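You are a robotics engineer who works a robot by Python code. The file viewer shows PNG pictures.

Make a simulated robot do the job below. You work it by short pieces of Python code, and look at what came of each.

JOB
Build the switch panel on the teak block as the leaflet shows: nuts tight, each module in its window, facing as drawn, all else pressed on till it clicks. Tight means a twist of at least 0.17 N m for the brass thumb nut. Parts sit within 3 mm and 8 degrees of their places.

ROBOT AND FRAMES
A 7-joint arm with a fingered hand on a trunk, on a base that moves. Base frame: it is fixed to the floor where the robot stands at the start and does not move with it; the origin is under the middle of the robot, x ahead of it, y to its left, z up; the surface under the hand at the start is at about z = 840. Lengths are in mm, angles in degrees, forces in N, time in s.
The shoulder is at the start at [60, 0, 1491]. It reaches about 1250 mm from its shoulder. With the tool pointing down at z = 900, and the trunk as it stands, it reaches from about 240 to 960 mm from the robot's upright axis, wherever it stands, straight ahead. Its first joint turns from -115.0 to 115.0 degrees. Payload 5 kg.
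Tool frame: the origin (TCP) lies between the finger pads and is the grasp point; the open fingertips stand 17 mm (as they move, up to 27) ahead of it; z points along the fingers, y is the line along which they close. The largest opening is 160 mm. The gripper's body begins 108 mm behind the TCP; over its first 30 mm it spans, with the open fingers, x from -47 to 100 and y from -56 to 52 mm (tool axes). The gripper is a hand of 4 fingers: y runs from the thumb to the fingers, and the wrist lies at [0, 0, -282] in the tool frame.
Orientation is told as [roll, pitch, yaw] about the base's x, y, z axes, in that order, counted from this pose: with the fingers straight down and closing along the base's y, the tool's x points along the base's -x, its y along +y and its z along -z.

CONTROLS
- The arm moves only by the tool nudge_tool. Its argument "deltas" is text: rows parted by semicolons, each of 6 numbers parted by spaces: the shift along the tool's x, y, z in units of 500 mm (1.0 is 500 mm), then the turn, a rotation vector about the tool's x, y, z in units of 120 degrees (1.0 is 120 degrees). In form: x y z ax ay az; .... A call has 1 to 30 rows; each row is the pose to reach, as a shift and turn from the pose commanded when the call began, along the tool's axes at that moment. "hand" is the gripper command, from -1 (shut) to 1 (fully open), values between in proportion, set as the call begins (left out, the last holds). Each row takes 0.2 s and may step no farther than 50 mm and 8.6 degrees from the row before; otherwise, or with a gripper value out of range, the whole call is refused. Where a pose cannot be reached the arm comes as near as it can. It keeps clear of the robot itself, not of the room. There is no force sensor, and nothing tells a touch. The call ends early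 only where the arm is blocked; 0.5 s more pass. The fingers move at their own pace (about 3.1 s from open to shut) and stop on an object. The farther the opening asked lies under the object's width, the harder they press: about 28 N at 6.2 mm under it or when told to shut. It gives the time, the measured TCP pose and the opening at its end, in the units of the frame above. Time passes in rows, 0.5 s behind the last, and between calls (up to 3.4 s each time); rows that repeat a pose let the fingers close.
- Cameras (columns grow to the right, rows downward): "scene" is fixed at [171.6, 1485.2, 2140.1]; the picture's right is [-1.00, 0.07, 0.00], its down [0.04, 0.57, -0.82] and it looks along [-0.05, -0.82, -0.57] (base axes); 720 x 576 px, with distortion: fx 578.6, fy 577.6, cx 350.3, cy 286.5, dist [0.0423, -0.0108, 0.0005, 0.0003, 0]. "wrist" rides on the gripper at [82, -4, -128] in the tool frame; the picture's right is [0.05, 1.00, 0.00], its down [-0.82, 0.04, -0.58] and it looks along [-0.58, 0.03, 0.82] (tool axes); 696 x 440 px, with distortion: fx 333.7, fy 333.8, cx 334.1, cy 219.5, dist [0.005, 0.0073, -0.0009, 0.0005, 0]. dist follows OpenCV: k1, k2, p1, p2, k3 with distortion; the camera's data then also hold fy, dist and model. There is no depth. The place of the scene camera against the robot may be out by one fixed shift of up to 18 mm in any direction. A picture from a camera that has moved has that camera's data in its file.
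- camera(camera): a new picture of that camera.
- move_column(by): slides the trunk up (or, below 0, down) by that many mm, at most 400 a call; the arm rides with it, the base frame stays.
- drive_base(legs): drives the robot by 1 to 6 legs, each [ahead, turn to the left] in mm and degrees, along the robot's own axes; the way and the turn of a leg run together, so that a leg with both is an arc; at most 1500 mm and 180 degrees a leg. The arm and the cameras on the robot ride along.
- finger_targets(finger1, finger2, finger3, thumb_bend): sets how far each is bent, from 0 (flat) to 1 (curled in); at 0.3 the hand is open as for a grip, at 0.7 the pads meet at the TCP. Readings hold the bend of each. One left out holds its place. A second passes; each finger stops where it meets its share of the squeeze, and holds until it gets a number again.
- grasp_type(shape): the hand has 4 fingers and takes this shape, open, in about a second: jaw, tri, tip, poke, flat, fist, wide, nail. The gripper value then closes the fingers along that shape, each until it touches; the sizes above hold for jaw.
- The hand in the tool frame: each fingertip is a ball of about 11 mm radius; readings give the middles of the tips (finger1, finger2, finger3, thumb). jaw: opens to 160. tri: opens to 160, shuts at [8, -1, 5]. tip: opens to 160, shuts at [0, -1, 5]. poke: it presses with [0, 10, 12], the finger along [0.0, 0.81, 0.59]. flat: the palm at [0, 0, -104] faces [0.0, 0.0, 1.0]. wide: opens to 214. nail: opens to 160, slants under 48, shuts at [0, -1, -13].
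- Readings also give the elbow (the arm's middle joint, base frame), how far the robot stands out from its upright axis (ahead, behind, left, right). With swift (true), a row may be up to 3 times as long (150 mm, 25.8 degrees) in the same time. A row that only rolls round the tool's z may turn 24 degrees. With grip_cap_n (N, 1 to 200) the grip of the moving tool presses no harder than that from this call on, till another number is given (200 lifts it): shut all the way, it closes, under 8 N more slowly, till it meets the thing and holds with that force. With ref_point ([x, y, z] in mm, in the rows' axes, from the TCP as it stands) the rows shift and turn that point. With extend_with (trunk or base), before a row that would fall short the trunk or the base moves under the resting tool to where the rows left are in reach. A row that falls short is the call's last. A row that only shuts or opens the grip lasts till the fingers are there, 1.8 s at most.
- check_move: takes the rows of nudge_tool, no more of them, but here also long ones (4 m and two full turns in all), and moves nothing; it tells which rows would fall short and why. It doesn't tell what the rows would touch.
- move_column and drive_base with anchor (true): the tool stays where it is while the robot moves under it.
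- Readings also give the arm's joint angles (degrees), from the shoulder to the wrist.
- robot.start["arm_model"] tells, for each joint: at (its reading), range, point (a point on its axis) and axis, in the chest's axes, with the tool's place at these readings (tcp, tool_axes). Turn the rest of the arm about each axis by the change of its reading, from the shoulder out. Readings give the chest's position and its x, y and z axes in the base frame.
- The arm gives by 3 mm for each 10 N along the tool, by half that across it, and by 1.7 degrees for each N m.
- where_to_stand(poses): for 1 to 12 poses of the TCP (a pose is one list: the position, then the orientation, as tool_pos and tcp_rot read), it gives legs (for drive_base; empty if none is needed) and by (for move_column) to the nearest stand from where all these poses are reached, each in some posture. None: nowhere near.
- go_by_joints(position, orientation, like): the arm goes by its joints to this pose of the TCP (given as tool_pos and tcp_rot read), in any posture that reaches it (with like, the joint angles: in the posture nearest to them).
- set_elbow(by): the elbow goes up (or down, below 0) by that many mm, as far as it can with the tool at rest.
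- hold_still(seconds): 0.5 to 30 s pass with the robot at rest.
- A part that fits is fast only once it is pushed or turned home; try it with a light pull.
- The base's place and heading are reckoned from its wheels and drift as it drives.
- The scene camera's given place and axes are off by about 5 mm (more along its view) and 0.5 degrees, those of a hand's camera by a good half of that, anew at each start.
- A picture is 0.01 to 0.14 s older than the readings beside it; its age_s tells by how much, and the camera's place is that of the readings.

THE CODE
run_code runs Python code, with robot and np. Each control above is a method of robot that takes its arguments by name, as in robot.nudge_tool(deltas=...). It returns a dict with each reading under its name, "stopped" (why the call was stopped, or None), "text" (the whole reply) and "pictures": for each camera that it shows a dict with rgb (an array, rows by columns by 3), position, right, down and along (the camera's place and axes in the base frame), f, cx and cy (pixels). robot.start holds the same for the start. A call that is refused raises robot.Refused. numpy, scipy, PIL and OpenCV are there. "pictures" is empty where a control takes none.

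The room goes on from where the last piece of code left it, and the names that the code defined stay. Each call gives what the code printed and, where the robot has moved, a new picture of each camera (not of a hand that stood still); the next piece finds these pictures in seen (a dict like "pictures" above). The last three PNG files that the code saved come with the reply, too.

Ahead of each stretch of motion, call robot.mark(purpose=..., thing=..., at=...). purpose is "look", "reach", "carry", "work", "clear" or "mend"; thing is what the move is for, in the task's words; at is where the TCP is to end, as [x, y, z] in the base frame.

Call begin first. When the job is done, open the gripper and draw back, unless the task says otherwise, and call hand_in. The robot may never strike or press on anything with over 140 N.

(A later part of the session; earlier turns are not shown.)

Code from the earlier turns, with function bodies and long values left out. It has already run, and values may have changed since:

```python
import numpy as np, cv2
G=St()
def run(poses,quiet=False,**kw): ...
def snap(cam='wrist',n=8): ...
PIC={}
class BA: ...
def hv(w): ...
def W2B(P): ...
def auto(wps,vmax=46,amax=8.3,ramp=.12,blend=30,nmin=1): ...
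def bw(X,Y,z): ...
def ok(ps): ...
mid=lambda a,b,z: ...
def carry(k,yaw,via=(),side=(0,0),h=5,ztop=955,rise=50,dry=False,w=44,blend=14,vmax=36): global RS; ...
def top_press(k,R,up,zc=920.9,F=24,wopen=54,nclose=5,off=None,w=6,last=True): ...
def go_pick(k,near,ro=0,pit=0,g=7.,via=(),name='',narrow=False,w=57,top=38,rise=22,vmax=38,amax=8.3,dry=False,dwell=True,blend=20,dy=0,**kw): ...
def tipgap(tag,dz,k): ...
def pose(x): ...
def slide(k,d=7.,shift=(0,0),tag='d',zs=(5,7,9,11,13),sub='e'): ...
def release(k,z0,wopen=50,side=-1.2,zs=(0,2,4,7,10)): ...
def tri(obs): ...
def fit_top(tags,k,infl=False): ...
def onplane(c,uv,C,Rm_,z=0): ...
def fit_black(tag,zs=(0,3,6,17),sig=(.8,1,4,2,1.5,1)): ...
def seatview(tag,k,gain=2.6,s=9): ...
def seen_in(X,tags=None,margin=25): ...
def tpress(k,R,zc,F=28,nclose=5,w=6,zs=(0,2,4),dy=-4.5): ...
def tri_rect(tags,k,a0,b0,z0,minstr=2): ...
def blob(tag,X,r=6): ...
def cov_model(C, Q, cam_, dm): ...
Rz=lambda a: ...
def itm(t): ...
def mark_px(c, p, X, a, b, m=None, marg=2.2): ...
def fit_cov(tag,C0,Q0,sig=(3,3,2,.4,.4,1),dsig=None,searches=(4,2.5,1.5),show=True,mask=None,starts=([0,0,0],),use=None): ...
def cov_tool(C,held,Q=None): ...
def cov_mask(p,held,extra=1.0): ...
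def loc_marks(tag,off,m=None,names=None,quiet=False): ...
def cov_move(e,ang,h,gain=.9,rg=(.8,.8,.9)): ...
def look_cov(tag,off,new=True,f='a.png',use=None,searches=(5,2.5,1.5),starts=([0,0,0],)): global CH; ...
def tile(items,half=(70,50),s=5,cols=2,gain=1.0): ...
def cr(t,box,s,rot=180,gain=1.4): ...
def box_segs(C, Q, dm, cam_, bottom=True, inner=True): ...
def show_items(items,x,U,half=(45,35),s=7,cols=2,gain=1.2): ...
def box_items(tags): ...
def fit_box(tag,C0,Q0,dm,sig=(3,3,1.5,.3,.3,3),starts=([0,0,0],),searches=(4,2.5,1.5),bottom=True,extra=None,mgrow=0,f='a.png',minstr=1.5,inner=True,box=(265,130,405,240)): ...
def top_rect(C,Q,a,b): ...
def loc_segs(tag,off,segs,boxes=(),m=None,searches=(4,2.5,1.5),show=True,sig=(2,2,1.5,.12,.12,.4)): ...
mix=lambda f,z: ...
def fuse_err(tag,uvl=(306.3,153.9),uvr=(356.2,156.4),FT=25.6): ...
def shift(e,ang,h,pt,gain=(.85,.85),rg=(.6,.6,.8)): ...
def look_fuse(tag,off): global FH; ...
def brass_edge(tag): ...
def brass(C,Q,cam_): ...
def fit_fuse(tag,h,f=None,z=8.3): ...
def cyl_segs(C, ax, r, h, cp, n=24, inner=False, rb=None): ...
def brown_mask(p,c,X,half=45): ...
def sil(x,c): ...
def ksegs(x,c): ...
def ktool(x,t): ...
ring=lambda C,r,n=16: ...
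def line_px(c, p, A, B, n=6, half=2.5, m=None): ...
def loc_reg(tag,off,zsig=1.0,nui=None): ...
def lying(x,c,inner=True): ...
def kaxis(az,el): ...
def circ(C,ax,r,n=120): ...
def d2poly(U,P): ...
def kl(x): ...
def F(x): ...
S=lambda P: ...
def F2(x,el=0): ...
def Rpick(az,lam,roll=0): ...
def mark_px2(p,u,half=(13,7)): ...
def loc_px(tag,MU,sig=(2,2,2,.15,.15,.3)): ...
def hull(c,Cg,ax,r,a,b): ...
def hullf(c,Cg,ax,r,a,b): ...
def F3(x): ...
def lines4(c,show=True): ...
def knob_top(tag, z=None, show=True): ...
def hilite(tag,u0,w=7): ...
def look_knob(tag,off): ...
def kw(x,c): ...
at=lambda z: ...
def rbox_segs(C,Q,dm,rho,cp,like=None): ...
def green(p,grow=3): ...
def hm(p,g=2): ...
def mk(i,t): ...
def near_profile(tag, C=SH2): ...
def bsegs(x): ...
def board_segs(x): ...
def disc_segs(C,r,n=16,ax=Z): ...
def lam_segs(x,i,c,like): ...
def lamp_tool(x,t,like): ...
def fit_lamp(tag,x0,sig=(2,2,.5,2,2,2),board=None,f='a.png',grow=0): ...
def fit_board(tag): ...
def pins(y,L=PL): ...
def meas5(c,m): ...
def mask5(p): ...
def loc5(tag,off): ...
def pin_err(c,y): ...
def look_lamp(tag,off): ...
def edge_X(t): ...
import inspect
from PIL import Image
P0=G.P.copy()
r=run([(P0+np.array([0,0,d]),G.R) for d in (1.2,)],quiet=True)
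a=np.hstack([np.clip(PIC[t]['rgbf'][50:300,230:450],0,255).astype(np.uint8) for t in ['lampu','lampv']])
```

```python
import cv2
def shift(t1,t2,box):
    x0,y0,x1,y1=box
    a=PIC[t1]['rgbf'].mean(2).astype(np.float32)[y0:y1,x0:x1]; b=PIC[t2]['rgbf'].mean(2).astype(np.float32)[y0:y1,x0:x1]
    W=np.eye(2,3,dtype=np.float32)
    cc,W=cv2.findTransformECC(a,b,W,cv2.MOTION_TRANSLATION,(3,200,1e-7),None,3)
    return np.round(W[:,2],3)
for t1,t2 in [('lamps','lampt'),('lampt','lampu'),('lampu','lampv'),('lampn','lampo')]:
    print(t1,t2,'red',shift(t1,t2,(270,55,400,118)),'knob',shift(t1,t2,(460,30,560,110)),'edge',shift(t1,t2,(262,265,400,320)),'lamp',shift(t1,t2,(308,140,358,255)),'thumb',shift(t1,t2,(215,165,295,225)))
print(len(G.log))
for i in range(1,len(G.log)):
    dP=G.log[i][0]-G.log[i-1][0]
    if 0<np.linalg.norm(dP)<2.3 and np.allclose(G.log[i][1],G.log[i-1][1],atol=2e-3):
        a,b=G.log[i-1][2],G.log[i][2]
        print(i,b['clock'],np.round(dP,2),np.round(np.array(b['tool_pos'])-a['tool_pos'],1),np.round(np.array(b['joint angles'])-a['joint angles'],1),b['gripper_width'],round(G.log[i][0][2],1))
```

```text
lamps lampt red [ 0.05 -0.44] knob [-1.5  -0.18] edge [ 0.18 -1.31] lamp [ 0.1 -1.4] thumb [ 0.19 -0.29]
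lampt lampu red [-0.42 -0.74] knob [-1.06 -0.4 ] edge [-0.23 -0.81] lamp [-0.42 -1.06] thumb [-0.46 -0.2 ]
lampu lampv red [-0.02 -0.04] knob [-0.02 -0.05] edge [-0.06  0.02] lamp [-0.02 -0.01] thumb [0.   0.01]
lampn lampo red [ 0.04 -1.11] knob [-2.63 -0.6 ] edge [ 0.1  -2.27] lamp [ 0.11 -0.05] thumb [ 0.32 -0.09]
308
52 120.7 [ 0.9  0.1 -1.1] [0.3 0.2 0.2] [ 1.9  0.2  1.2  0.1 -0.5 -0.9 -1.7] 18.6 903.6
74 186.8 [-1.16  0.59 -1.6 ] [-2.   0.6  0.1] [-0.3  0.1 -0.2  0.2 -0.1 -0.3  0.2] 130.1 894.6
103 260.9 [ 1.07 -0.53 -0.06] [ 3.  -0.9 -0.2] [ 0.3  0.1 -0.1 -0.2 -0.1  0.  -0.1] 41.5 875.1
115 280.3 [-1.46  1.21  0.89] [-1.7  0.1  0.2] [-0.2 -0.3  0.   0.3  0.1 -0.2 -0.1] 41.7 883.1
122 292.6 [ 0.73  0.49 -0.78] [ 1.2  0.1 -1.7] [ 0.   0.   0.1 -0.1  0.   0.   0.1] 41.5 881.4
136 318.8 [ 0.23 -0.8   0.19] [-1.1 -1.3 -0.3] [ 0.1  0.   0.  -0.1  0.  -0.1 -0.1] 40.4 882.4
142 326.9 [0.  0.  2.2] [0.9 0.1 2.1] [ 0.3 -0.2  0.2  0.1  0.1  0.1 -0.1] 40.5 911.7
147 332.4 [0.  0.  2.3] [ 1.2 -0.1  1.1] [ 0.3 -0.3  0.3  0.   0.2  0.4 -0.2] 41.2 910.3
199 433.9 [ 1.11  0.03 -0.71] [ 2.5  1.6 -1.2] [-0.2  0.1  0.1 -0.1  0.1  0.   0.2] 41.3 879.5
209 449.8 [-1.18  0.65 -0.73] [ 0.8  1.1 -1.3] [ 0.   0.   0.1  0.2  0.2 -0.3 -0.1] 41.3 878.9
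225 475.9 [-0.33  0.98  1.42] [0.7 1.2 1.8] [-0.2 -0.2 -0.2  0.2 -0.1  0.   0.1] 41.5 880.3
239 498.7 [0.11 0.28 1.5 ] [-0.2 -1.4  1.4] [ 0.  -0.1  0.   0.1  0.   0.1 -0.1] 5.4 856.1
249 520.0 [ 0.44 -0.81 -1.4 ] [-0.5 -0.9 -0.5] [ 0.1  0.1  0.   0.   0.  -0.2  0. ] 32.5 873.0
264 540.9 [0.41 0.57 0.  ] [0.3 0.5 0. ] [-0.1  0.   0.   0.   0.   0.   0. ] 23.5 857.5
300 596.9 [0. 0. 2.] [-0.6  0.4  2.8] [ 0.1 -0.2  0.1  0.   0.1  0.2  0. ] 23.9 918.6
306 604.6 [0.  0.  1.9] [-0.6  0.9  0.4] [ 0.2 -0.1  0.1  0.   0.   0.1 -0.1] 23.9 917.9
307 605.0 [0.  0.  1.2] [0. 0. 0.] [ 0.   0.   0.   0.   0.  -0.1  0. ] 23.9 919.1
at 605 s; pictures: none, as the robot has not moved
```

```python
for i,(P,R_,r_) in enumerate(G.log):
    if 88<=i<=238:
        b=W2B(P) if True else P
        b=np.ravel(b)
        print(i,r_['clock'],'B',np.round(b[:2],0),'cmdz',round(P[2],1),'dz',round(r_['tool_pos'][2]-P[2],1),'w',r_['gripper_width'],r_['shape'],r_['stopped'] or '')
print(list(PIC.keys()))
```

```text
136 318.8 B [141. 138.] cmdz 882.4 dz -0.9 w 40.4 tip 
137 322.2 B [89. 34.] cmdz 929.4 dz -2.7 w 40.4 tip 
138 322.9 B [89. 36.] cmdz 927.9 dz -0.9 w 40.4 tip 
139 323.8 B [90. 35.] cmdz 922.1 dz 0.9 w 40.4 tip 
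140 325.2 B [90. 35.] cmdz 898.5 dz 4.7 w 41.6 tip 
141 326.3 B [90. 35.] cmdz 909.5 dz -3.5 w 40.5 tip 
142 326.9 B [90. 35.] cmdz 911.7 dz -3.6 w 40.5 tip 
143 328.1 B [90. 35.] cmdz 928.7 dz -2.8 w 40.5 tip 
144 329.4 B [90. 35.] cmdz 908.2 dz 1.9 w 41.0 tip 
145 330.7 B [90. 35.] cmdz 890.7 dz 9.5 w 44.2 tip 
146 331.7 B [90. 35.] cmdz 908.0 dz -3.2 w 41.8 tip 
147 332.4 B [90. 35.] cmdz 910.3 dz -4.4 w 41.2 tip 
148 333.8 B [90. 35.] cmdz 905.6 dz -3.2 w 41.8 tip 
149 337.8 B [371. 159.] cmdz 882.2 dz 49.8 w 58.8 tip stopped in row 13: the arm was blocked; the commanded pose is now the measured one
150 339.5 B [285.  90.] cmdz 985.0 dz 0.5 w 58.8 tip 
151 342.7 B [285.  90.] cmdz 985.0 dz 0.9 w 58.8 tip 
152 344.4 B [371. 159.] cmdz 882.2 dz 1.2 w 58.8 tip 
153 345.5 B [371. 160.] cmdz 879.8 dz 2.5 w 43.2 tip 
154 348.8 B [61. 35.] cmdz 930.0 dz -0.1 w 42.5 tip 
155 349.4 B [61. 36.] cmdz 924.0 dz 0.2 w 42.5 tip 
156 350.3 B [61. 36.] cmdz 918.3 dz 1.2 w 42.6 tip 
157 352.4 B [62. 35.] cmdz 903.4 dz 0.3 w 43.9 tip 
158 355.9 B [ 61. 150.] cmdz 880.5 dz 0.4 w 54.0 tip 
159 357.0 B [ 63. 152.] cmdz 881.6 dz 0.0 w 41.1 tip 
160 360.7 B [25. 36.] cmdz 943.1 dz 1.2 w 40.8 tip 
161 361.7 B [25. 36.] cmdz 925.7 dz 1.1 w 40.8 tip 
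162 362.8 B [24. 36.] cmdz 920.6 dz 0.9 w 40.8 tip 
163 364.9 B [25. 36.] cmdz 905.4 dz 0.5 w 41.5 tip 
164 366.0 B [25. 36.] cmdz 932.2 dz 1.6 w 53.5 tip 
165 371.5 B [-65.  36.] cmdz 912.9 dz 7.3 w 7.4 tip 
166 372.9 B [-42.  88.] cmdz 936.0 dz 2.0 w 54.2 tip 
167 376.1 B [-19. 138.] cmdz 880.4 dz 1.6 w 117.1 fingers 
168 378.2 B [-19. 138.] cmdz 892.4 dz 1.7 w 100.8 fingers 
169 380.8 B [-40. -44.] cmdz 931.6 dz 0.1 w 100.7 fingers 
170 381.5 B [-40. -43.] cmdz 927.2 dz 0.1 w 100.7 fingers 
171 382.4 B [-40. -43.] cmdz 921.7 dz 0.4 w 100.7 fingers 
172 383.3 B [-40. -43.] cmdz 914.2 dz 1.9 w 100.1 fingers 
173 384.4 B [-40. -43.] cmdz 937.3 dz 1.2 w 55.4 tip 
174 387.5 B [-39. -30.] cmdz 912.1 dz 5.8 w 8.6 tip 
175 391.9 B [-53. 301.] cmdz 880.4 dz 1.1 w 59.8 tip 
176 393.0 B [-55. 297.] cmdz 881.8 dz 2.4 w 40.3 tip 
177 397.5 B [-78. -32.] cmdz 929.4 dz -0.3 w 40.4 tip 
178 398.1 B [-77. -30.] cmdz 926.4 dz 1.6 w 40.4 tip 
179 398.9 B [-76. -30.] cmdz 920.1 dz -0.2 w 40.4 tip 
180 399.8 B [-76. -30.] cmdz 914.9 dz 1.2 w 40.4 tip 
181 400.8 B [-76. -30.] cmdz 932.4 dz 0.3 w 49.5 tip 
182 402.8 B [-77. -30.] cmdz 908.7 dz 12.9 w 20.4 tip 
183 403.7 B [-77. -30.] cmdz 921.2 dz 2.7 w 16.1 tip 
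184 404.7 B [-77. -30.] cmdz 938.7 dz -0.2 w 60.0 tip 
185 406.9 B [-77. -30.] cmdz 962.0 dz 2.7 w 60.1 tip 
186 412.7 B [-77. -46.] cmdz 914.8 dz 1.0 w 55.8 tip 
187 413.8 B [-76. -44.] cmdz 912.6 dz 1.6 w 41.9 tip 
188 416.3 B [-79. -32.] cmdz 929.8 dz -0.8 w 41.0 tip 
189 416.9 B [-78. -31.] cmdz 925.8 dz -0.4 w 41.0 tip 
190 417.8 B [-78. -31.] cmdz 920.4 dz 0.8 w 41.0 tip 
191 418.8 B [-78. -31.] cmdz 909.9 dz -0.3 w 40.7 tip 
192 419.5 B [-78. -32.] cmdz 906.3 dz 0.9 w 40.7 tip 
193 420.3 B [-78. -32.] cmdz 897.3 dz 7.9 w 41.8 tip 
194 421.1 B [-78. -32.] cmdz 908.6 dz -1.1 w 41.3 tip 
195 422.4 B [-78. -33.] cmdz 924.5 dz 0.3 w 49.6 tip 
196 424.7 B [-77. -31.] cmdz 906.6 dz 11.6 w 8.6 tip 
197 425.8 B [-77. -31.] cmdz 968.6 dz -0.7 w 55.8 tip 
198 432.8 B [312. 111.] cmdz 880.2 dz 2.3 w 56.6 tip 
199 433.9 B [311. 112.] cmdz 879.5 dz 1.8 w 41.3 tip 
200 437.1 B [-11. -32.] cmdz 927.9 dz 2.8 w 40.9 tip 
201 437.8 B [-12. -32.] cmdz 924.3 dz 1.7 w 40.9 tip 
202 438.7 B [-12. -33.] cmdz 918.4 dz 1.6 w 40.9 tip 
203 439.5 B [-12. -33.] cmdz 903.4 dz 4.0 w 41.3 tip 
204 440.8 B [-12. -34.] cmdz 927.0 dz 1.3 w 49.6 tip 
205 443.3 B [-12. -32.] cmdz 905.4 dz 11.4 w 8.1 tip 
206 444.4 B [-12. -39.] cmdz 921.4 dz 1.3 w 5.8 tip 
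207 445.9 B [-12. -40.] cmdz 902.8 dz 14.9 w 9.7 tip 
208 448.7 B [-52. 216.] cmdz 879.7 dz 1.7 w 56.0 tip 
209 449.8 B [-52. 215.] cmdz 878.9 dz 1.2 w 41.3 tip 
210 452.6 B [ 15. -32.] cmdz 927.0 dz 0.5 w 41.3 tip 
211 453.4 B [ 14. -32.] cmdz 924.9 dz 2.4 w 41.3 tip 
212 454.2 B [ 14. -32.] cmdz 919.0 dz 3.3 w 41.3 tip 
213 455.1 B [ 14. -33.] cmdz 904.5 dz 2.8 w 41.6 tip 
214 456.3 B [ 14. -34.] cmdz 926.1 dz 1.8 w 47.9 tip 
215 458.8 B [ 13. -38.] cmdz 905.5 dz 10.4 w 8.4 tip 
216 461.7 B [253.  -2.] cmdz 879.6 dz 2.8 w 56.8 tip 
217 462.7 B [252.  -3.] cmdz 877.4 dz 3.6 w 40.3 tip 
218 465.6 B [ 39. -32.] cmdz 927.1 dz 1.4 w 41.5 tip 
219 466.3 B [ 40. -31.] cmdz 923.8 dz 1.3 w 41.5 tip 
220 467.3 B [ 39. -32.] cmdz 917.4 dz 1.1 w 41.5 tip 
221 468.3 B [ 39. -32.] cmdz 905.1 dz 4.0 w 41.6 tip 
222 469.5 B [ 39. -34.] cmdz 930.2 dz 3.0 w 47.9 tip 
223 472.0 B [ 39. -37.] cmdz 907.1 dz 11.7 w 6.7 tip 
224 474.9 B [249. 120.] cmdz 878.9 dz 1.8 w 56.9 tip 
225 475.9 B [248. 120.] cmdz 880.3 dz 2.2 w 41.5 tip 
226 478.6 B [ 79. -32.] cmdz 927.1 dz 1.6 w 41.8 tip 
227 479.2 B [ 76. -32.] cmdz 923.3 dz 2.1 w 41.8 tip 
228 480.1 B [ 76. -31.] cmdz 917.5 dz 1.8 w 42.0 tip 
229 481.2 B [ 76. -32.] cmdz 904.5 dz 1.9 w 42.0 tip 
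230 481.7 B [ 76. -32.] cmdz 902.1 dz 4.1 w 42.2 tip 
231 483.0 B [ 76. -34.] cmdz 925.2 dz 2.2 w 49.4 tip 
232 485.5 B [ 78. -37.] cmdz 903.8 dz 13.2 w 6.7 tip 
233 487.2 B [ 77. -35.] cmdz 905.7 dz 4.0 w 46.5 tip 
234 488.3 B [ 77. -33.] cmdz 905.7 dz 1.7 w 40.4 tip 
235 489.2 B [ 77. -33.] cmdz 909.0 dz 0.1 w 39.8 tip 
236 490.7 B [ 65. -34.] cmdz 945.0 dz 1.5 w 51.6 tip 
237 495.2 B [-349.   70.] cmdz 877.5 dz 3.2 w 28.7 nail 
238 496.7 B [-343.   69.] cmdz 854.6 dz 1.2 w 28.7 nail 
['S0', 'W0', 'L1', 'L2', 'B1', 'B2', 'B3', 'P1', 'P2', 'P3', 'P4', 'P5', 'P6', 'P7', 'P8', 'P9', 'P10', 'P11', 'P12', 'P13', 'P14', 'P15', 'C1', 'C2', 'C3', 'C4', 'C5', 'C6', 'N0', 'N1', 'N2', 'N3', 'N4', 'N5', 'N6', 'N7', 'N8', 'N9', 'N10', 'N11', 'N12', 'N13', 'N14', 'N15', 'N16', 'N17', 'N18', 'R1', 'R2', 'R3', 'R4', 'R5', 'R6', 'R7', 'R8', 'R9', 'R10', 'R11', 'R12', 'R13', 'R14', 'S5', 'R15', 'R16', 'R17', 'R18', 'R19', 'R20', 'R21', 'R22', 'S6', 'M1', 'M2', 'M3', 'M4', 'M5', 'L1b', 'L2b', 'L3b', 'L4b', 'L5b', 'L6b', 'L7b', 'L8b', 'L9b', 'L10b', 'L11b', 'L12b', 'L13b', 'L14b', 'L15b', 'L16b', 'L17b', 'L18b', 'L19b', 'L20b', 'L21b', 'L22b', 'L23b', 'L24b', 'L25b', 'L26b', 'L27b', 'L28b', 'L29b', 'w1a', 'w1b', 'w1c', 'w1d', 'w1e', 'w1f', 'w1g', 'w1h', 'w1i', 'w1j', 'w1k', 'w2a', 'w2b', 'w2c', 'w2d', 'w2e', 'w2f', 'orangea', 'orangeb', 'orangec', 'oranged', 'orangee', 'orangef', 'w3a', 'w3b', 'w3c', 'w3d', 'w3e', 'w3f', 'bluea', 'blueb', 'bluec', 'blued', 'bluee', 'bluef', 'blueg', 'blueh', 'bluei', 'bluej', 'bluek', 'bluel', 'bluem', 'w4a', 'right2', 'right3', 'w4b', 'w4c', 'w4d', 'w4e', 'rega', 'regb', 'regc', 'regd', 'rege', 'fr', 'red1a', 'red1a2', 'red1a3', 'red1b', 'red1c', 'red1d', 'red1e', 'red1t', 'pin3a', 'pin3b', 'pin3c', 'pin3d', 'pin3e', 'pin3t', 'pin3u', 'pin3v', 'pin3w', 'pin3f',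 'pin3g', 'pin3h', 'pin3r', 'hi', 'blackh', 'blacka', 'blackb', 'blackc', 'blackd', 'blacke', 'blackr', 'blackt', 'blacku', 'blackv', 'greya', 'greyb', 'greyc', 'greyd', 'greye', 'greyr', 'greyt', 'red2a', 'red2b', 'red2c', 'red2d', 'red2e', 'red2r', 'red2t', 'yellowa', 'yellowb', 'yellowc', 'yellowd', 'yellowe', 'yellowf', 'yellowr', 'yellowt', 'yellowg', 'yellowh', 'yellowi', 'yellowj', 'mods', 'cova', 'covb', 'covc', 'covd', 'cove', 'covf', 'covg', 'covh', 'covi', 'covj', 'covk', 'fusea', 'fuseb', 'fusec', 'fused', 'fusee', 'fusef', 'fuseg', 'fuseh', 'fusei', 'fusej', 'fuser', 'fuset', 'knoba', 'knobb', 'knobc', 'knobd', 'knobe', 'knobf', 'knobg', 'knobh', 'knobi', 'knobr', 'knobs', 'sceneK', 'knobu', 'knobv', 'knobw', 'knobx', 'knoby', 'knb1', 'knb2', 'knb3', 'knb4', 'knb5', 'knb6', 'knb7', 'knb8', 'knb9', 'knb10', 'lampa', 'lampb', 'lampc', 'lampd', 'lampe', 'lampf', 'lampg', 'lamph', 'lampi', 'lampj', 'lampk', 'lampl', 'lampm', 'lampn', 'lampo', 'lampp', 'lampq', 'lampr', 'lamps', 'lampt', 'lampu', 'lampv']
at 605 s; pictures: none, as the robot has not moved
```

```python
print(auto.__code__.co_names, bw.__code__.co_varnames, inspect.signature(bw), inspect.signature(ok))
print(np.round(bw(0,0,900),1) if bw.__code__.co_argcount==3 else None, hv(43), hv(160))
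P0=G.P.copy()
rel=[(P0+np.array([0,0,d]),G.R) for d in (-2.5,-3.2,-3.0,2,12,28,48,68)]
print([np.round(p[0],1) for p in rel])
t=auto([(P0+np.array([0,0,100]),G.R)])
print([np.round(p[0],1) for p in t])
```

```text
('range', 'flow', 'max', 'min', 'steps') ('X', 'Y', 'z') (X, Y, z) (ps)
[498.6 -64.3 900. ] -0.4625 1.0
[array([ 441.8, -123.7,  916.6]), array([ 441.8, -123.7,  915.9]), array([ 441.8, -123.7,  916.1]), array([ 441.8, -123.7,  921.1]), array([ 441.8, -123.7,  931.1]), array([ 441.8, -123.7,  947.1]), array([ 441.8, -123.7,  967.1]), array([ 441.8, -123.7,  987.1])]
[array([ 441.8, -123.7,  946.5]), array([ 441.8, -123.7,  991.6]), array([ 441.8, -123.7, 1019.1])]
at 605 s; pictures: none, as the robot has not moved
```

```python
rel=[(P0+np.array([0,0,d]),G.R) for d in (-2.8,-3.2,-2.8,2,14,34,60,80)]
robot.mark(purpose="clear", thing="lamp", at=[round(float(v),1) for v in rel[-1][0]])
r=run(rel,quiet=True,hand=hv(44))
print(r['tool_pos'],r['gripper_width'],r['stopped'],G.P)
PIC['fin0']=snap('wrist',16)
a=np.clip(PIC['fin0']['rgbf'][0:300,190:540],0,255).astype(np.uint8)
Image.fromarray(a).resize((a.shape[1]*3,a.shape[0]*3),Image.LANCZOS).save('/tmp/cmp.png')
```

```text
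[442.2, -121.8, 1002.2] 45.6 None [ 441.79 -123.72  999.08]
at 607 s; pictures: scene, wrist, cmp.png
```

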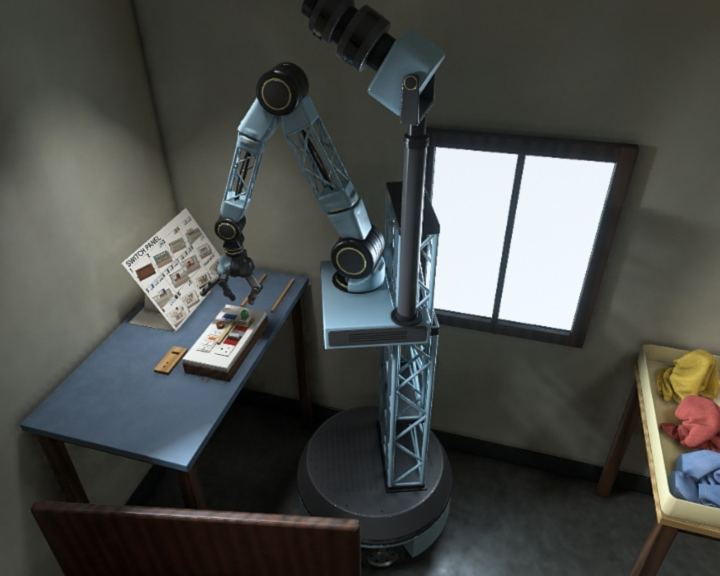

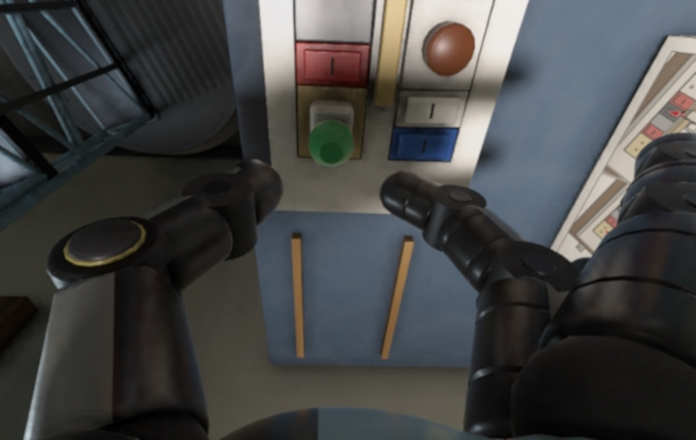

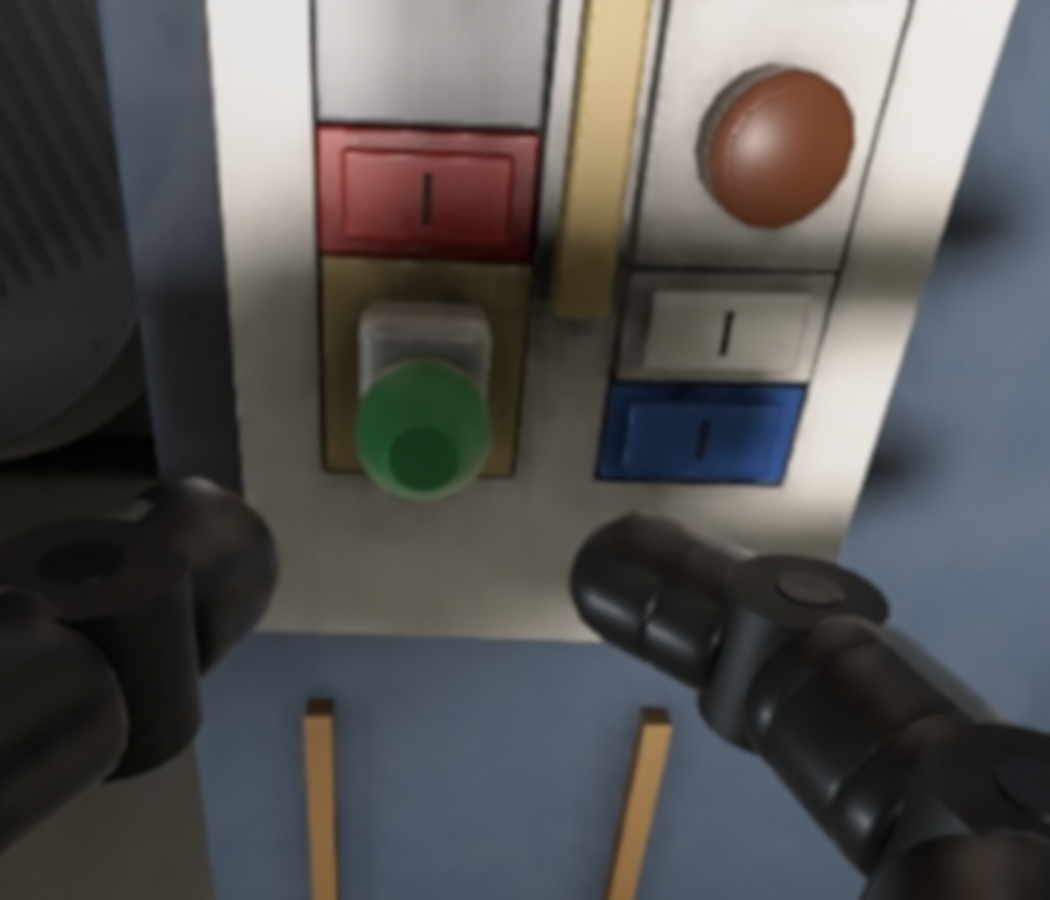

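```python
Pe=bw(-85,-10,1035)
t=auto([(Pe,G.R)],vmax=34)
print(len(t), ok(t))
robot.mark(purpose="clear", thing="finished switch panel", at=[round(float(v),1) for v in Pe])
r=run(t,quiet=True,hand=1.0)
print(r['tool_pos'],r['gripper_width'],r['stopped'],G.P)
PIC['fin1']=snap('wrist',24)
a=np.clip(PIC['fin1']['rgbf'][0:340,190:500],0,255).astype(np.uint8)
Image.fromarray(a).resize((a.shape[1]*4,a.shape[0]*4),Image.LANCZOS).save('/tmp/cmp.png')
```

```text
('elbow X 33..91, end', array([  33., -241., 1700.]), 'j7 30')
6 True
[517.1, 20.7, 1036.3] 148.3 None [ 519.78   18.59 1035.  ]
at 609 s; pictures: scene, wrist, cmp.png
```

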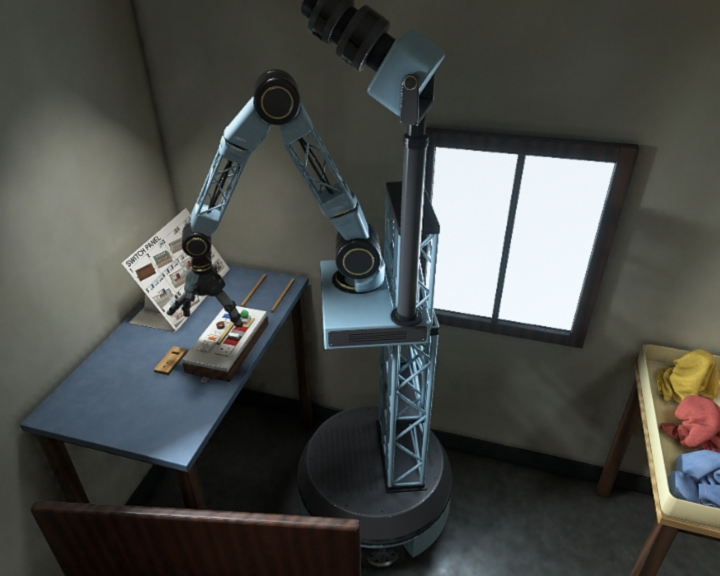

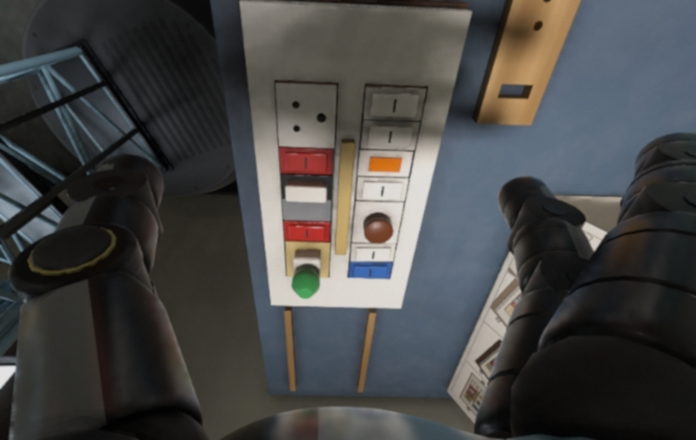

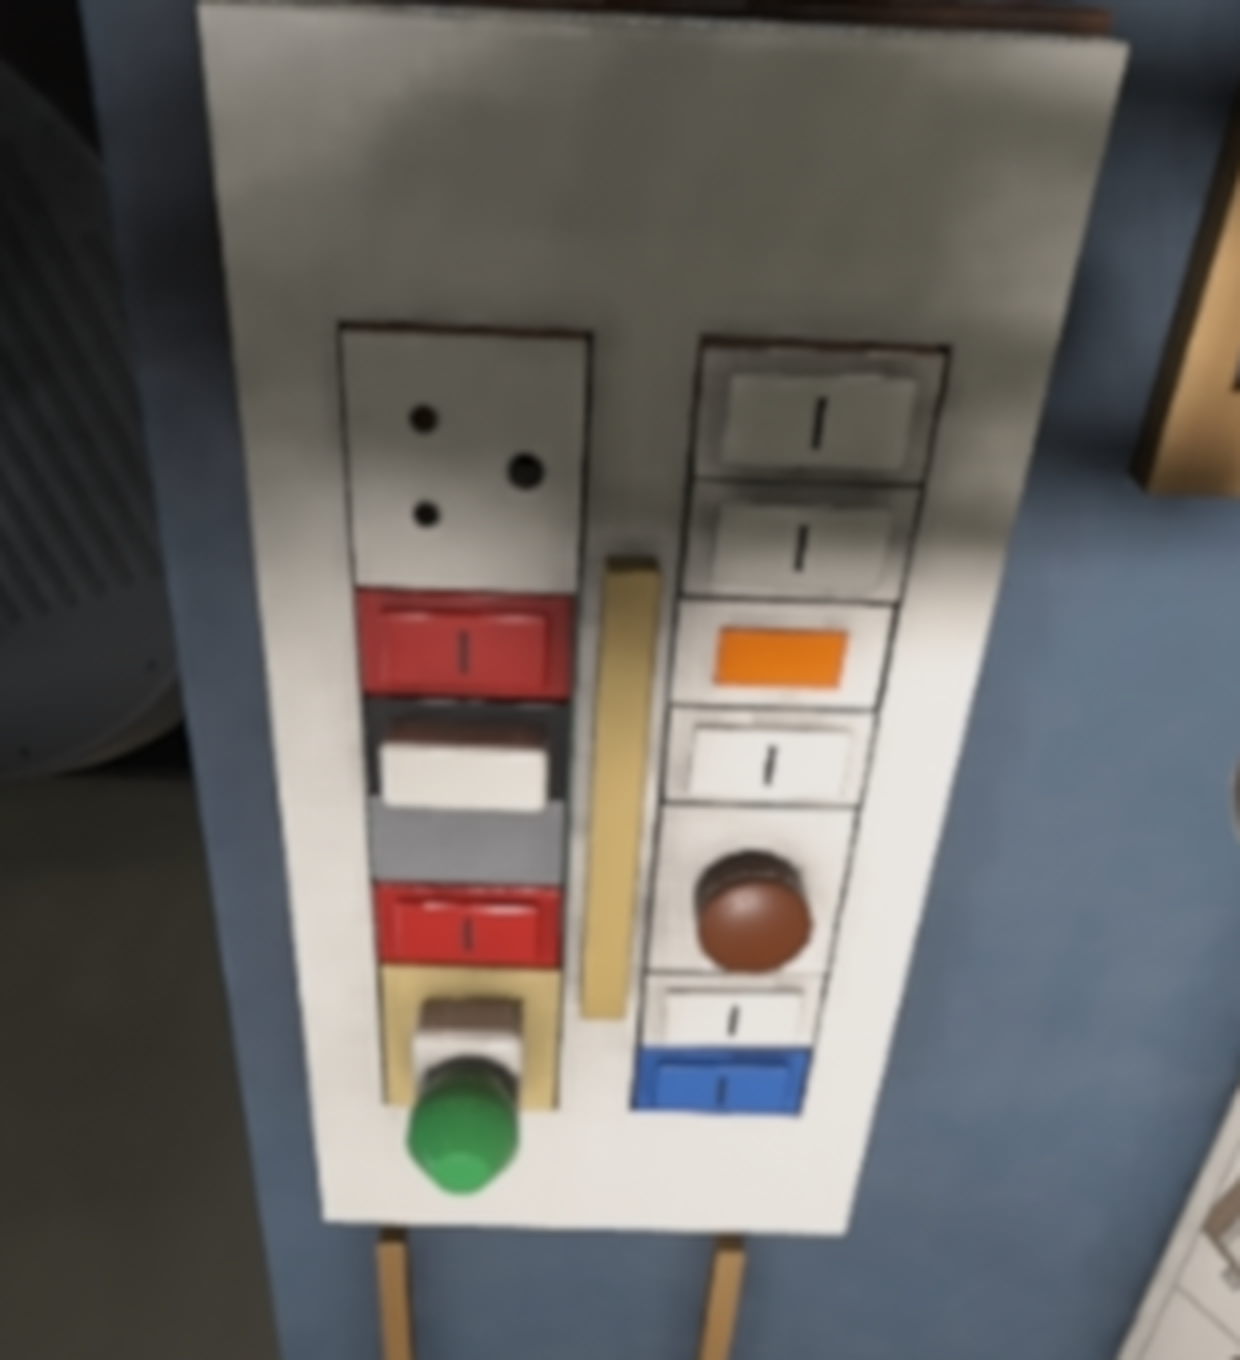

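```python
PIC['finS']=snap('scene',16)
def im(t):
    c=PIC[t]; return np.clip(c['rgbf'] if 'rgbf' in c else c['rgb'],0,255).astype(np.uint8)
a=np.hstack([im('S0')[200:480,15:320],im('finS')[200:480,15:320]])
Image.fromarray(a).resize((a.shape[1]*3,a.shape[0]*3),Image.LANCZOS).save('/tmp/s.png')
for t in ['L1','L2']:
    a=im(t); Image.fromarray(a).resize((a.shape[1]*2,a.shape[0]*2),Image.LANCZOS).save('/tmp/%s.png'%t)
import glob; print(glob.glob('/tmp/*.png'))
```

```text
['/tmp/cmp.png', '/tmp/L1.png', '/tmp/s.png', '/tmp/L2.png']
at 609 s; pictures: s.png, L1.png, L2.png
```

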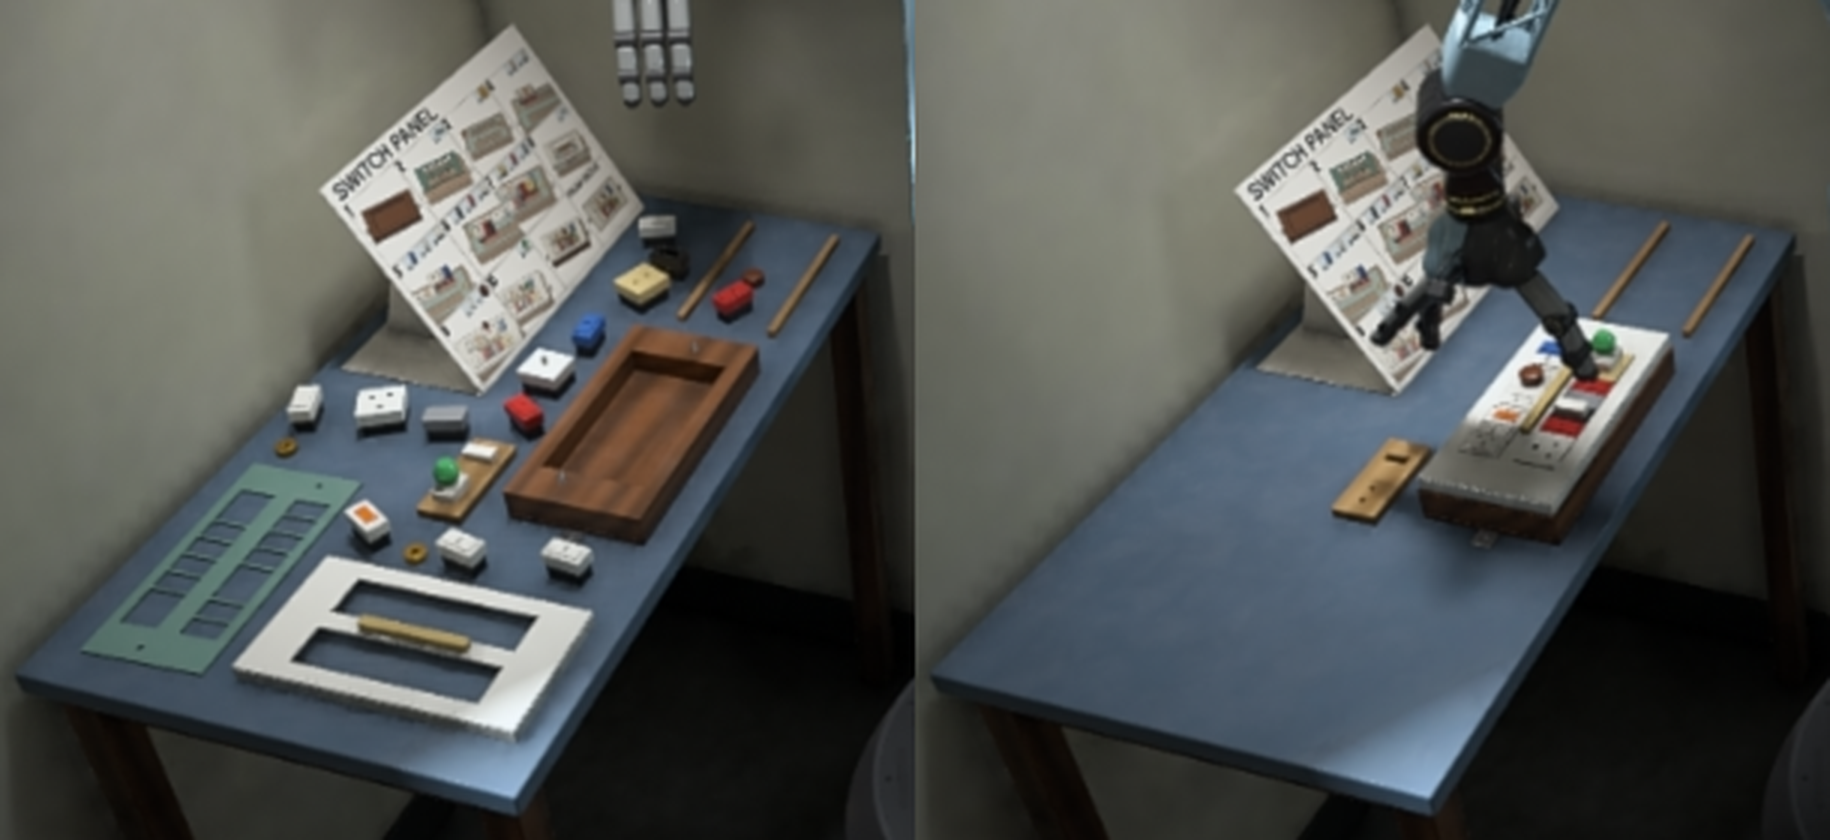

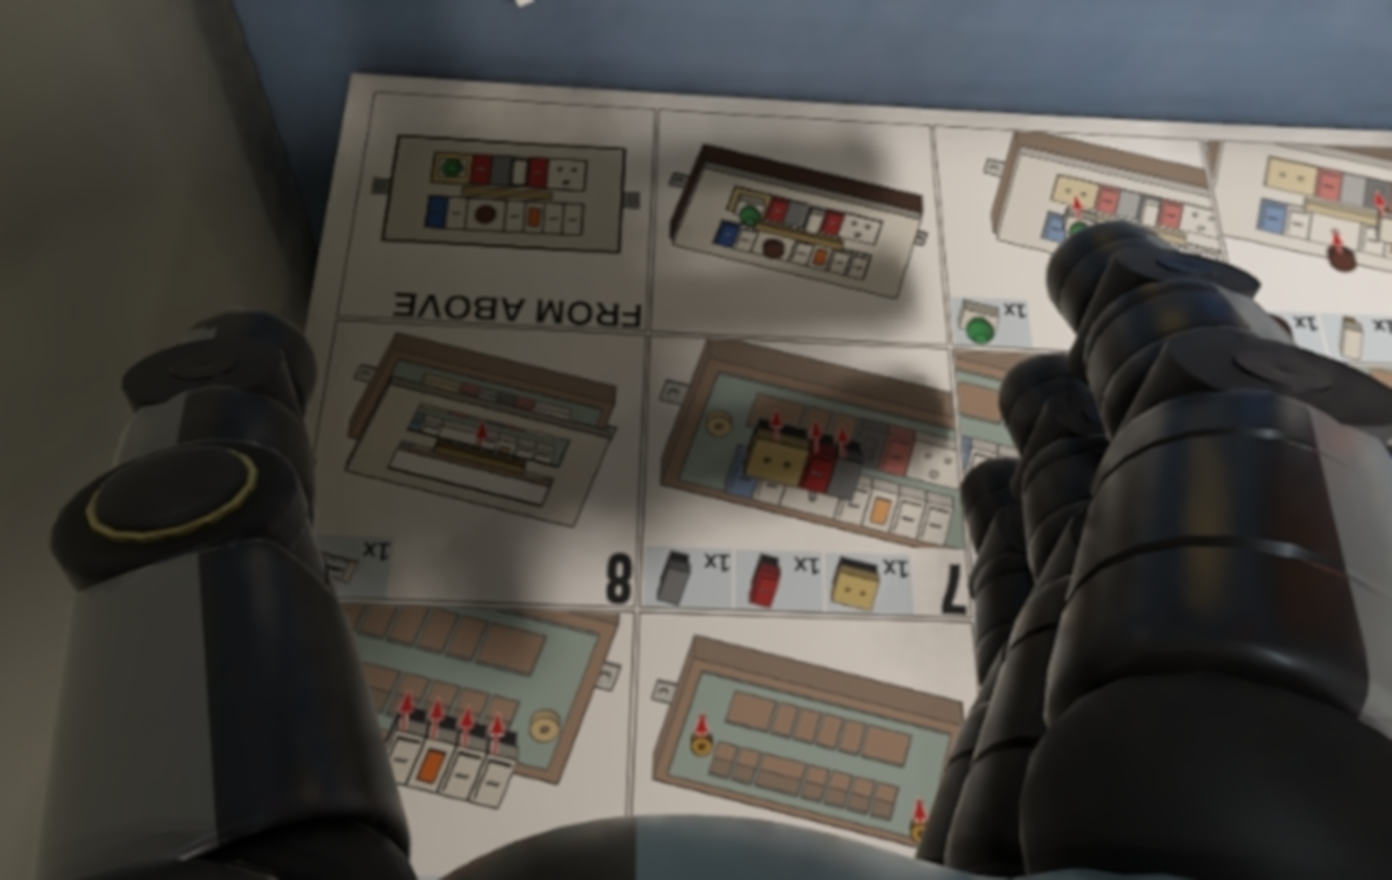

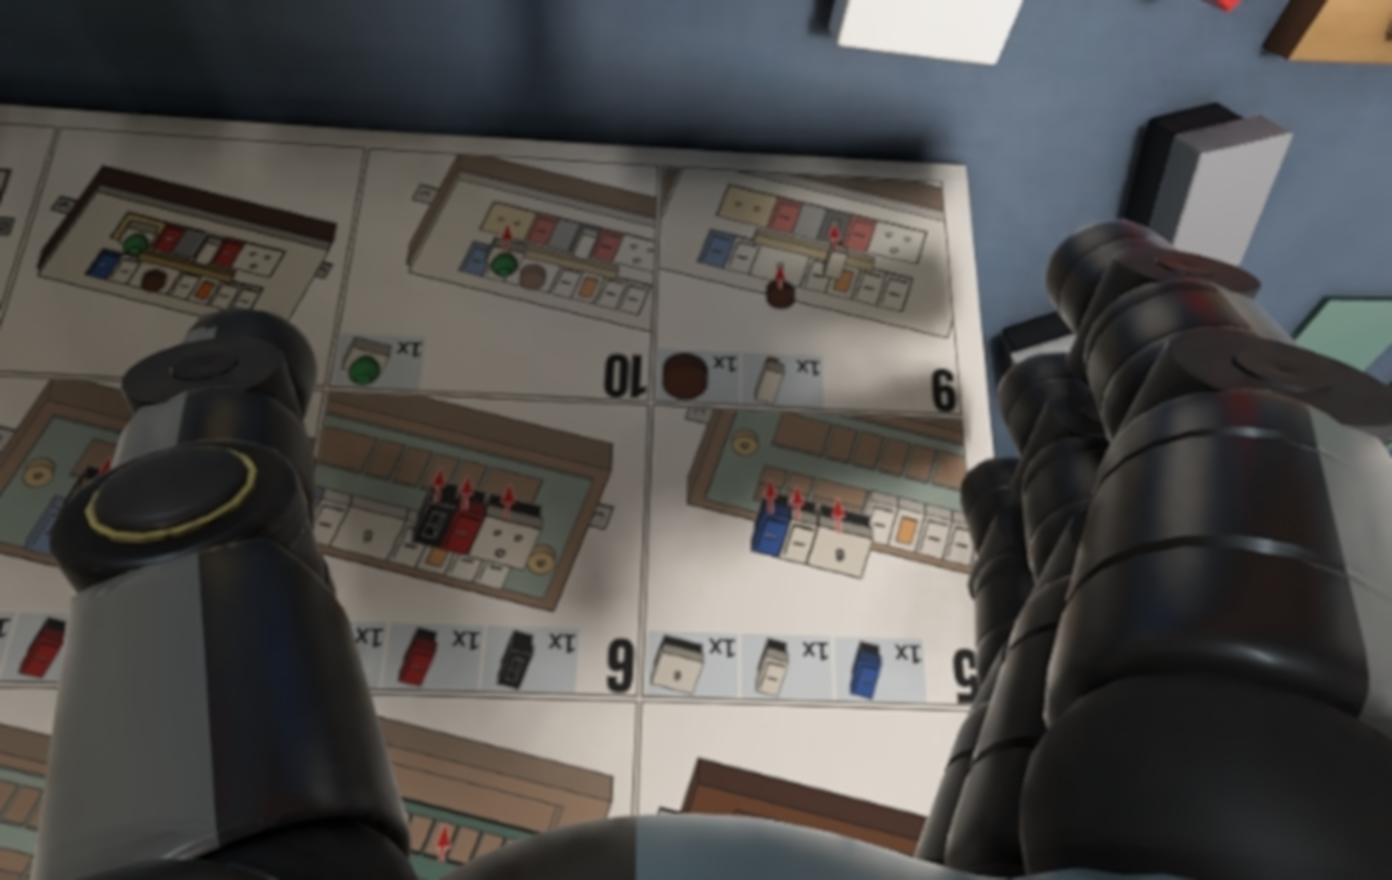

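```python
for i,(P,R_,r_) in enumerate(G.log):
    if 237<=i<=262:
        b=np.ravel(W2B(P))
        print(i,r_['clock'],'B',np.round(b[:2],0),'cmdz',round(P[2],1),'dz',round(r_['tool_pos'][2]-P[2],1),'w',r_['gripper_width'],r_['shape'],(r_['stopped'] or '')[:30])
print()
from scipy.spatial.transform import Rotation as Rot
for i,(P,R_,r_) in enumerate(G.log):
    if 30<=i<=100:
        b=np.ravel(W2B(P))
        if abs(abs(b[0])-125)<25 and abs(b[1])<15:
            yawc=np.degrees(np.arctan2(-R_[0,1],R_[1,1]))
            print(i,r_['clock'],np.round(b[:2],0),'z',round(P[2],1),'yaw cmd',round(yawc,1),'meas',r_['tcp_rot'][2],'w',r_['gripper_width'],(r_['stopped'] or '')[:20])
```

```text
237 495.2 B [-349.   70.] cmdz 877.5 dz 3.2 w 28.7 nail 
238 496.7 B [-343.   69.] cmdz 854.6 dz 1.2 w 28.7 nail 
239 498.7 B [-344.   69.] cmdz 856.1 dz 1.1 w 5.4 nail 
240 500.0 B [-344.   69.] cmdz 884.1 dz 2.8 w 4.9 nail 
241 504.6 B [ 4. -0.] cmdz 909.1 dz 3.4 w 4.6 nail 
242 505.3 B [ 5. -1.] cmdz 904.8 dz 2.3 w 4.6 nail 
243 506.8 B [ 6. -1.] cmdz 899.2 dz 3.5 w 4.6 nail 
244 507.8 B [ 5. -1.] cmdz 898.4 dz 1.7 w 4.6 nail 
245 508.8 B [ 5. -1.] cmdz 888.1 dz 8.8 w 8.2 nail 
246 510.1 B [ 5. -1.] cmdz 901.2 dz 1.2 w 3.8 nail 
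247 512.6 B [5. 5.] cmdz 943.2 dz 1.8 w 23.6 nail 
248 518.9 B [-90. 151.] cmdz 874.4 dz 1.5 w 48.3 tip 
249 520.0 B [-90. 152.] cmdz 873.0 dz 2.4 w 32.5 tip 
250 521.3 B [-90. 152.] cmdz 901.0 dz 1.1 w 32.8 tip 
251 523.6 B [-11. -33.] cmdz 938.8 dz 0.8 w 32.6 tip 
252 524.2 B [-12. -31.] cmdz 932.1 dz 1.5 w 32.6 tip 
253 525.3 B [-11. -31.] cmdz 927.1 dz 2.7 w 32.6 tip 
254 526.6 B [-10. -31.] cmdz 926.1 dz 3.6 w 32.1 tip 
255 527.5 B [ -9. -31.] cmdz 930.3 dz 2.9 w 32.1 tip 
256 528.3 B [-10. -32.] cmdz 930.2 dz 3.8 w 32.2 tip 
257 529.2 B [-10. -32.] cmdz 925.6 dz 3.8 w 32.4 tip 
258 530.2 B [-10. -31.] cmdz 916.4 dz 7.2 w 33.5 tip 
259 531.6 B [-11. -30.] cmdz 939.5 dz 1.9 w 42.0 tip 
260 534.7 B [-12. -28.] cmdz 917.0 dz 12.2 w 7.8 tip 
261 537.5 B [325.   5.] cmdz 876.5 dz 3.4 w 36.4 tip 
262 538.8 B [321.   5.] cmdz 857.2 dz 2.2 w 36.4 tip 

43 98.6 [126. -12.] z 903.0 yaw cmd 48.0 meas 47.9 w 136.8 
44 100.0 [127. -15.] z 891.0 yaw cmd 48.0 meas 48.2 w 136.9 
45 100.7 [127. -15.] z 888.0 yaw cmd 48.0 meas 48.2 w 136.8 
46 101.2 [127. -15.] z 885.0 yaw cmd 48.0 meas 48.2 w 136.0 
47 104.7 [128. -14.] z 884.4 yaw cmd 78.0 meas 77.5 w 136.7 
48 109.9 [128. -14.] z 884.4 yaw cmd 78.0 meas 78.5 w 33.6 
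49 113.8 [128. -14.] z 884.4 yaw cmd 63.0 meas -22.8 w 1.1 stopped in row 11: t
50 115.0 [126. -13.] z 926.9 yaw cmd -0.0 meas -1.1 w 29.9 
51 119.4 [126. -13.] z 904.7 yaw cmd 75.0 meas 73.7 w 36.4 
52 120.7 [125. -13.] z 903.6 yaw cmd 75.0 meas 75.0 w 18.6 
53 125.6 [125. -12.] z 903.3 yaw cmd 60.0 meas 59.7 w 119.6 
54 131.2 [125. -13.] z 902.9 yaw cmd 100.0 meas 100.1 w 31.0 
55 136.8 [125. -12.] z 902.7 yaw cmd 60.0 meas 59.8 w 18.0 
56 142.3 [125. -13.] z 903.0 yaw cmd 100.0 meas 100.6 w 31.9 
57 148.0 [125. -12.] z 903.0 yaw cmd 60.0 meas 59.4 w 16.2 
58 153.4 [125. -13.] z 903.0 yaw cmd 100.0 meas 100.3 w 32.4 
59 157.8 [125. -12.] z 900.0 yaw cmd 60.0 meas -122.4 w 8.4 stopped in row 16: t
60 160.7 [125. -11.] z 906.0 yaw cmd -83.0 meas -83.0 w 33.4 
61 163.2 [125. -11.] z 902.0 yaw cmd -83.0 meas -83.2 w 12.4 
62 164.6 [125. -11.] z 900.0 yaw cmd -107.0 meas -106.7 w 13.6 
63 165.8 [126. -12.] z 899.5 yaw cmd -131.0 meas -130.4 w 14.4 
64 166.8 [126. -12.] z 899.5 yaw cmd -151.0 meas -150.4 w 15.2 
65 168.0 [126. -12.] z 919.5 yaw cmd -151.0 meas -151.1 w 29.3
at 609 s; pictures: none, as the robot has not moved
```

```python
for t in ['covg','covh','covi','covj','covk']:
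    c=PIC[t]; print(t,[k for k in c.keys()], np.round(c['position'],1))
a=np.vstack([np.hstack([im('covh'),im('covi')]),np.hstack([im('covj'),im('covk')])])
Image.fromarray(a).resize((int(a.shape[1]*1.4),int(a.shape[0]*1.4)),Image.LANCZOS).save('/tmp/s.png')
```

```text
covg ['position', 'right', 'down', 'along', 'f', 'cx', 'cy', 'fy', 'dist', 'model', 'age_s', 'rgb', 'rgbf', 'tool', 'cmd', 'tips', 'joints'] [ 468.6 -147.8 1029.2]
covh ['position', 'right', 'down', 'along', 'f', 'cx', 'cy', 'fy', 'dist', 'model', 'age_s', 'rgb', 'rgbf', 'tool', 'cmd', 'tips', 'joints'] [ 470.5 -143.1 1030. ]
covi ['position', 'right', 'down', 'along', 'f', 'cx', 'cy', 'fy', 'dist', 'model', 'age_s', 'rgb', 'rgbf', 'tool', 'cmd', 'tips', 'joints'] [ 469.4 -143.4 1025.3]
covj ['position', 'right', 'down', 'along', 'f', 'cx', 'cy', 'fy', 'dist', 'model', 'age_s', 'rgb', 'rgbf', 'tool', 'cmd', 'tips', 'joints'] [ 470.6 -142.2 1031.4]
covk ['position', 'right', 'down', 'along', 'f', 'cx', 'cy', 'fy', 'dist', 'model', 'age_s', 'rgb', 'rgbf', 'tool', 'cmd', 'tips', 'joints'] [ 474.5 -148.  1074.1]
at 609 s; pictures: s.png
```

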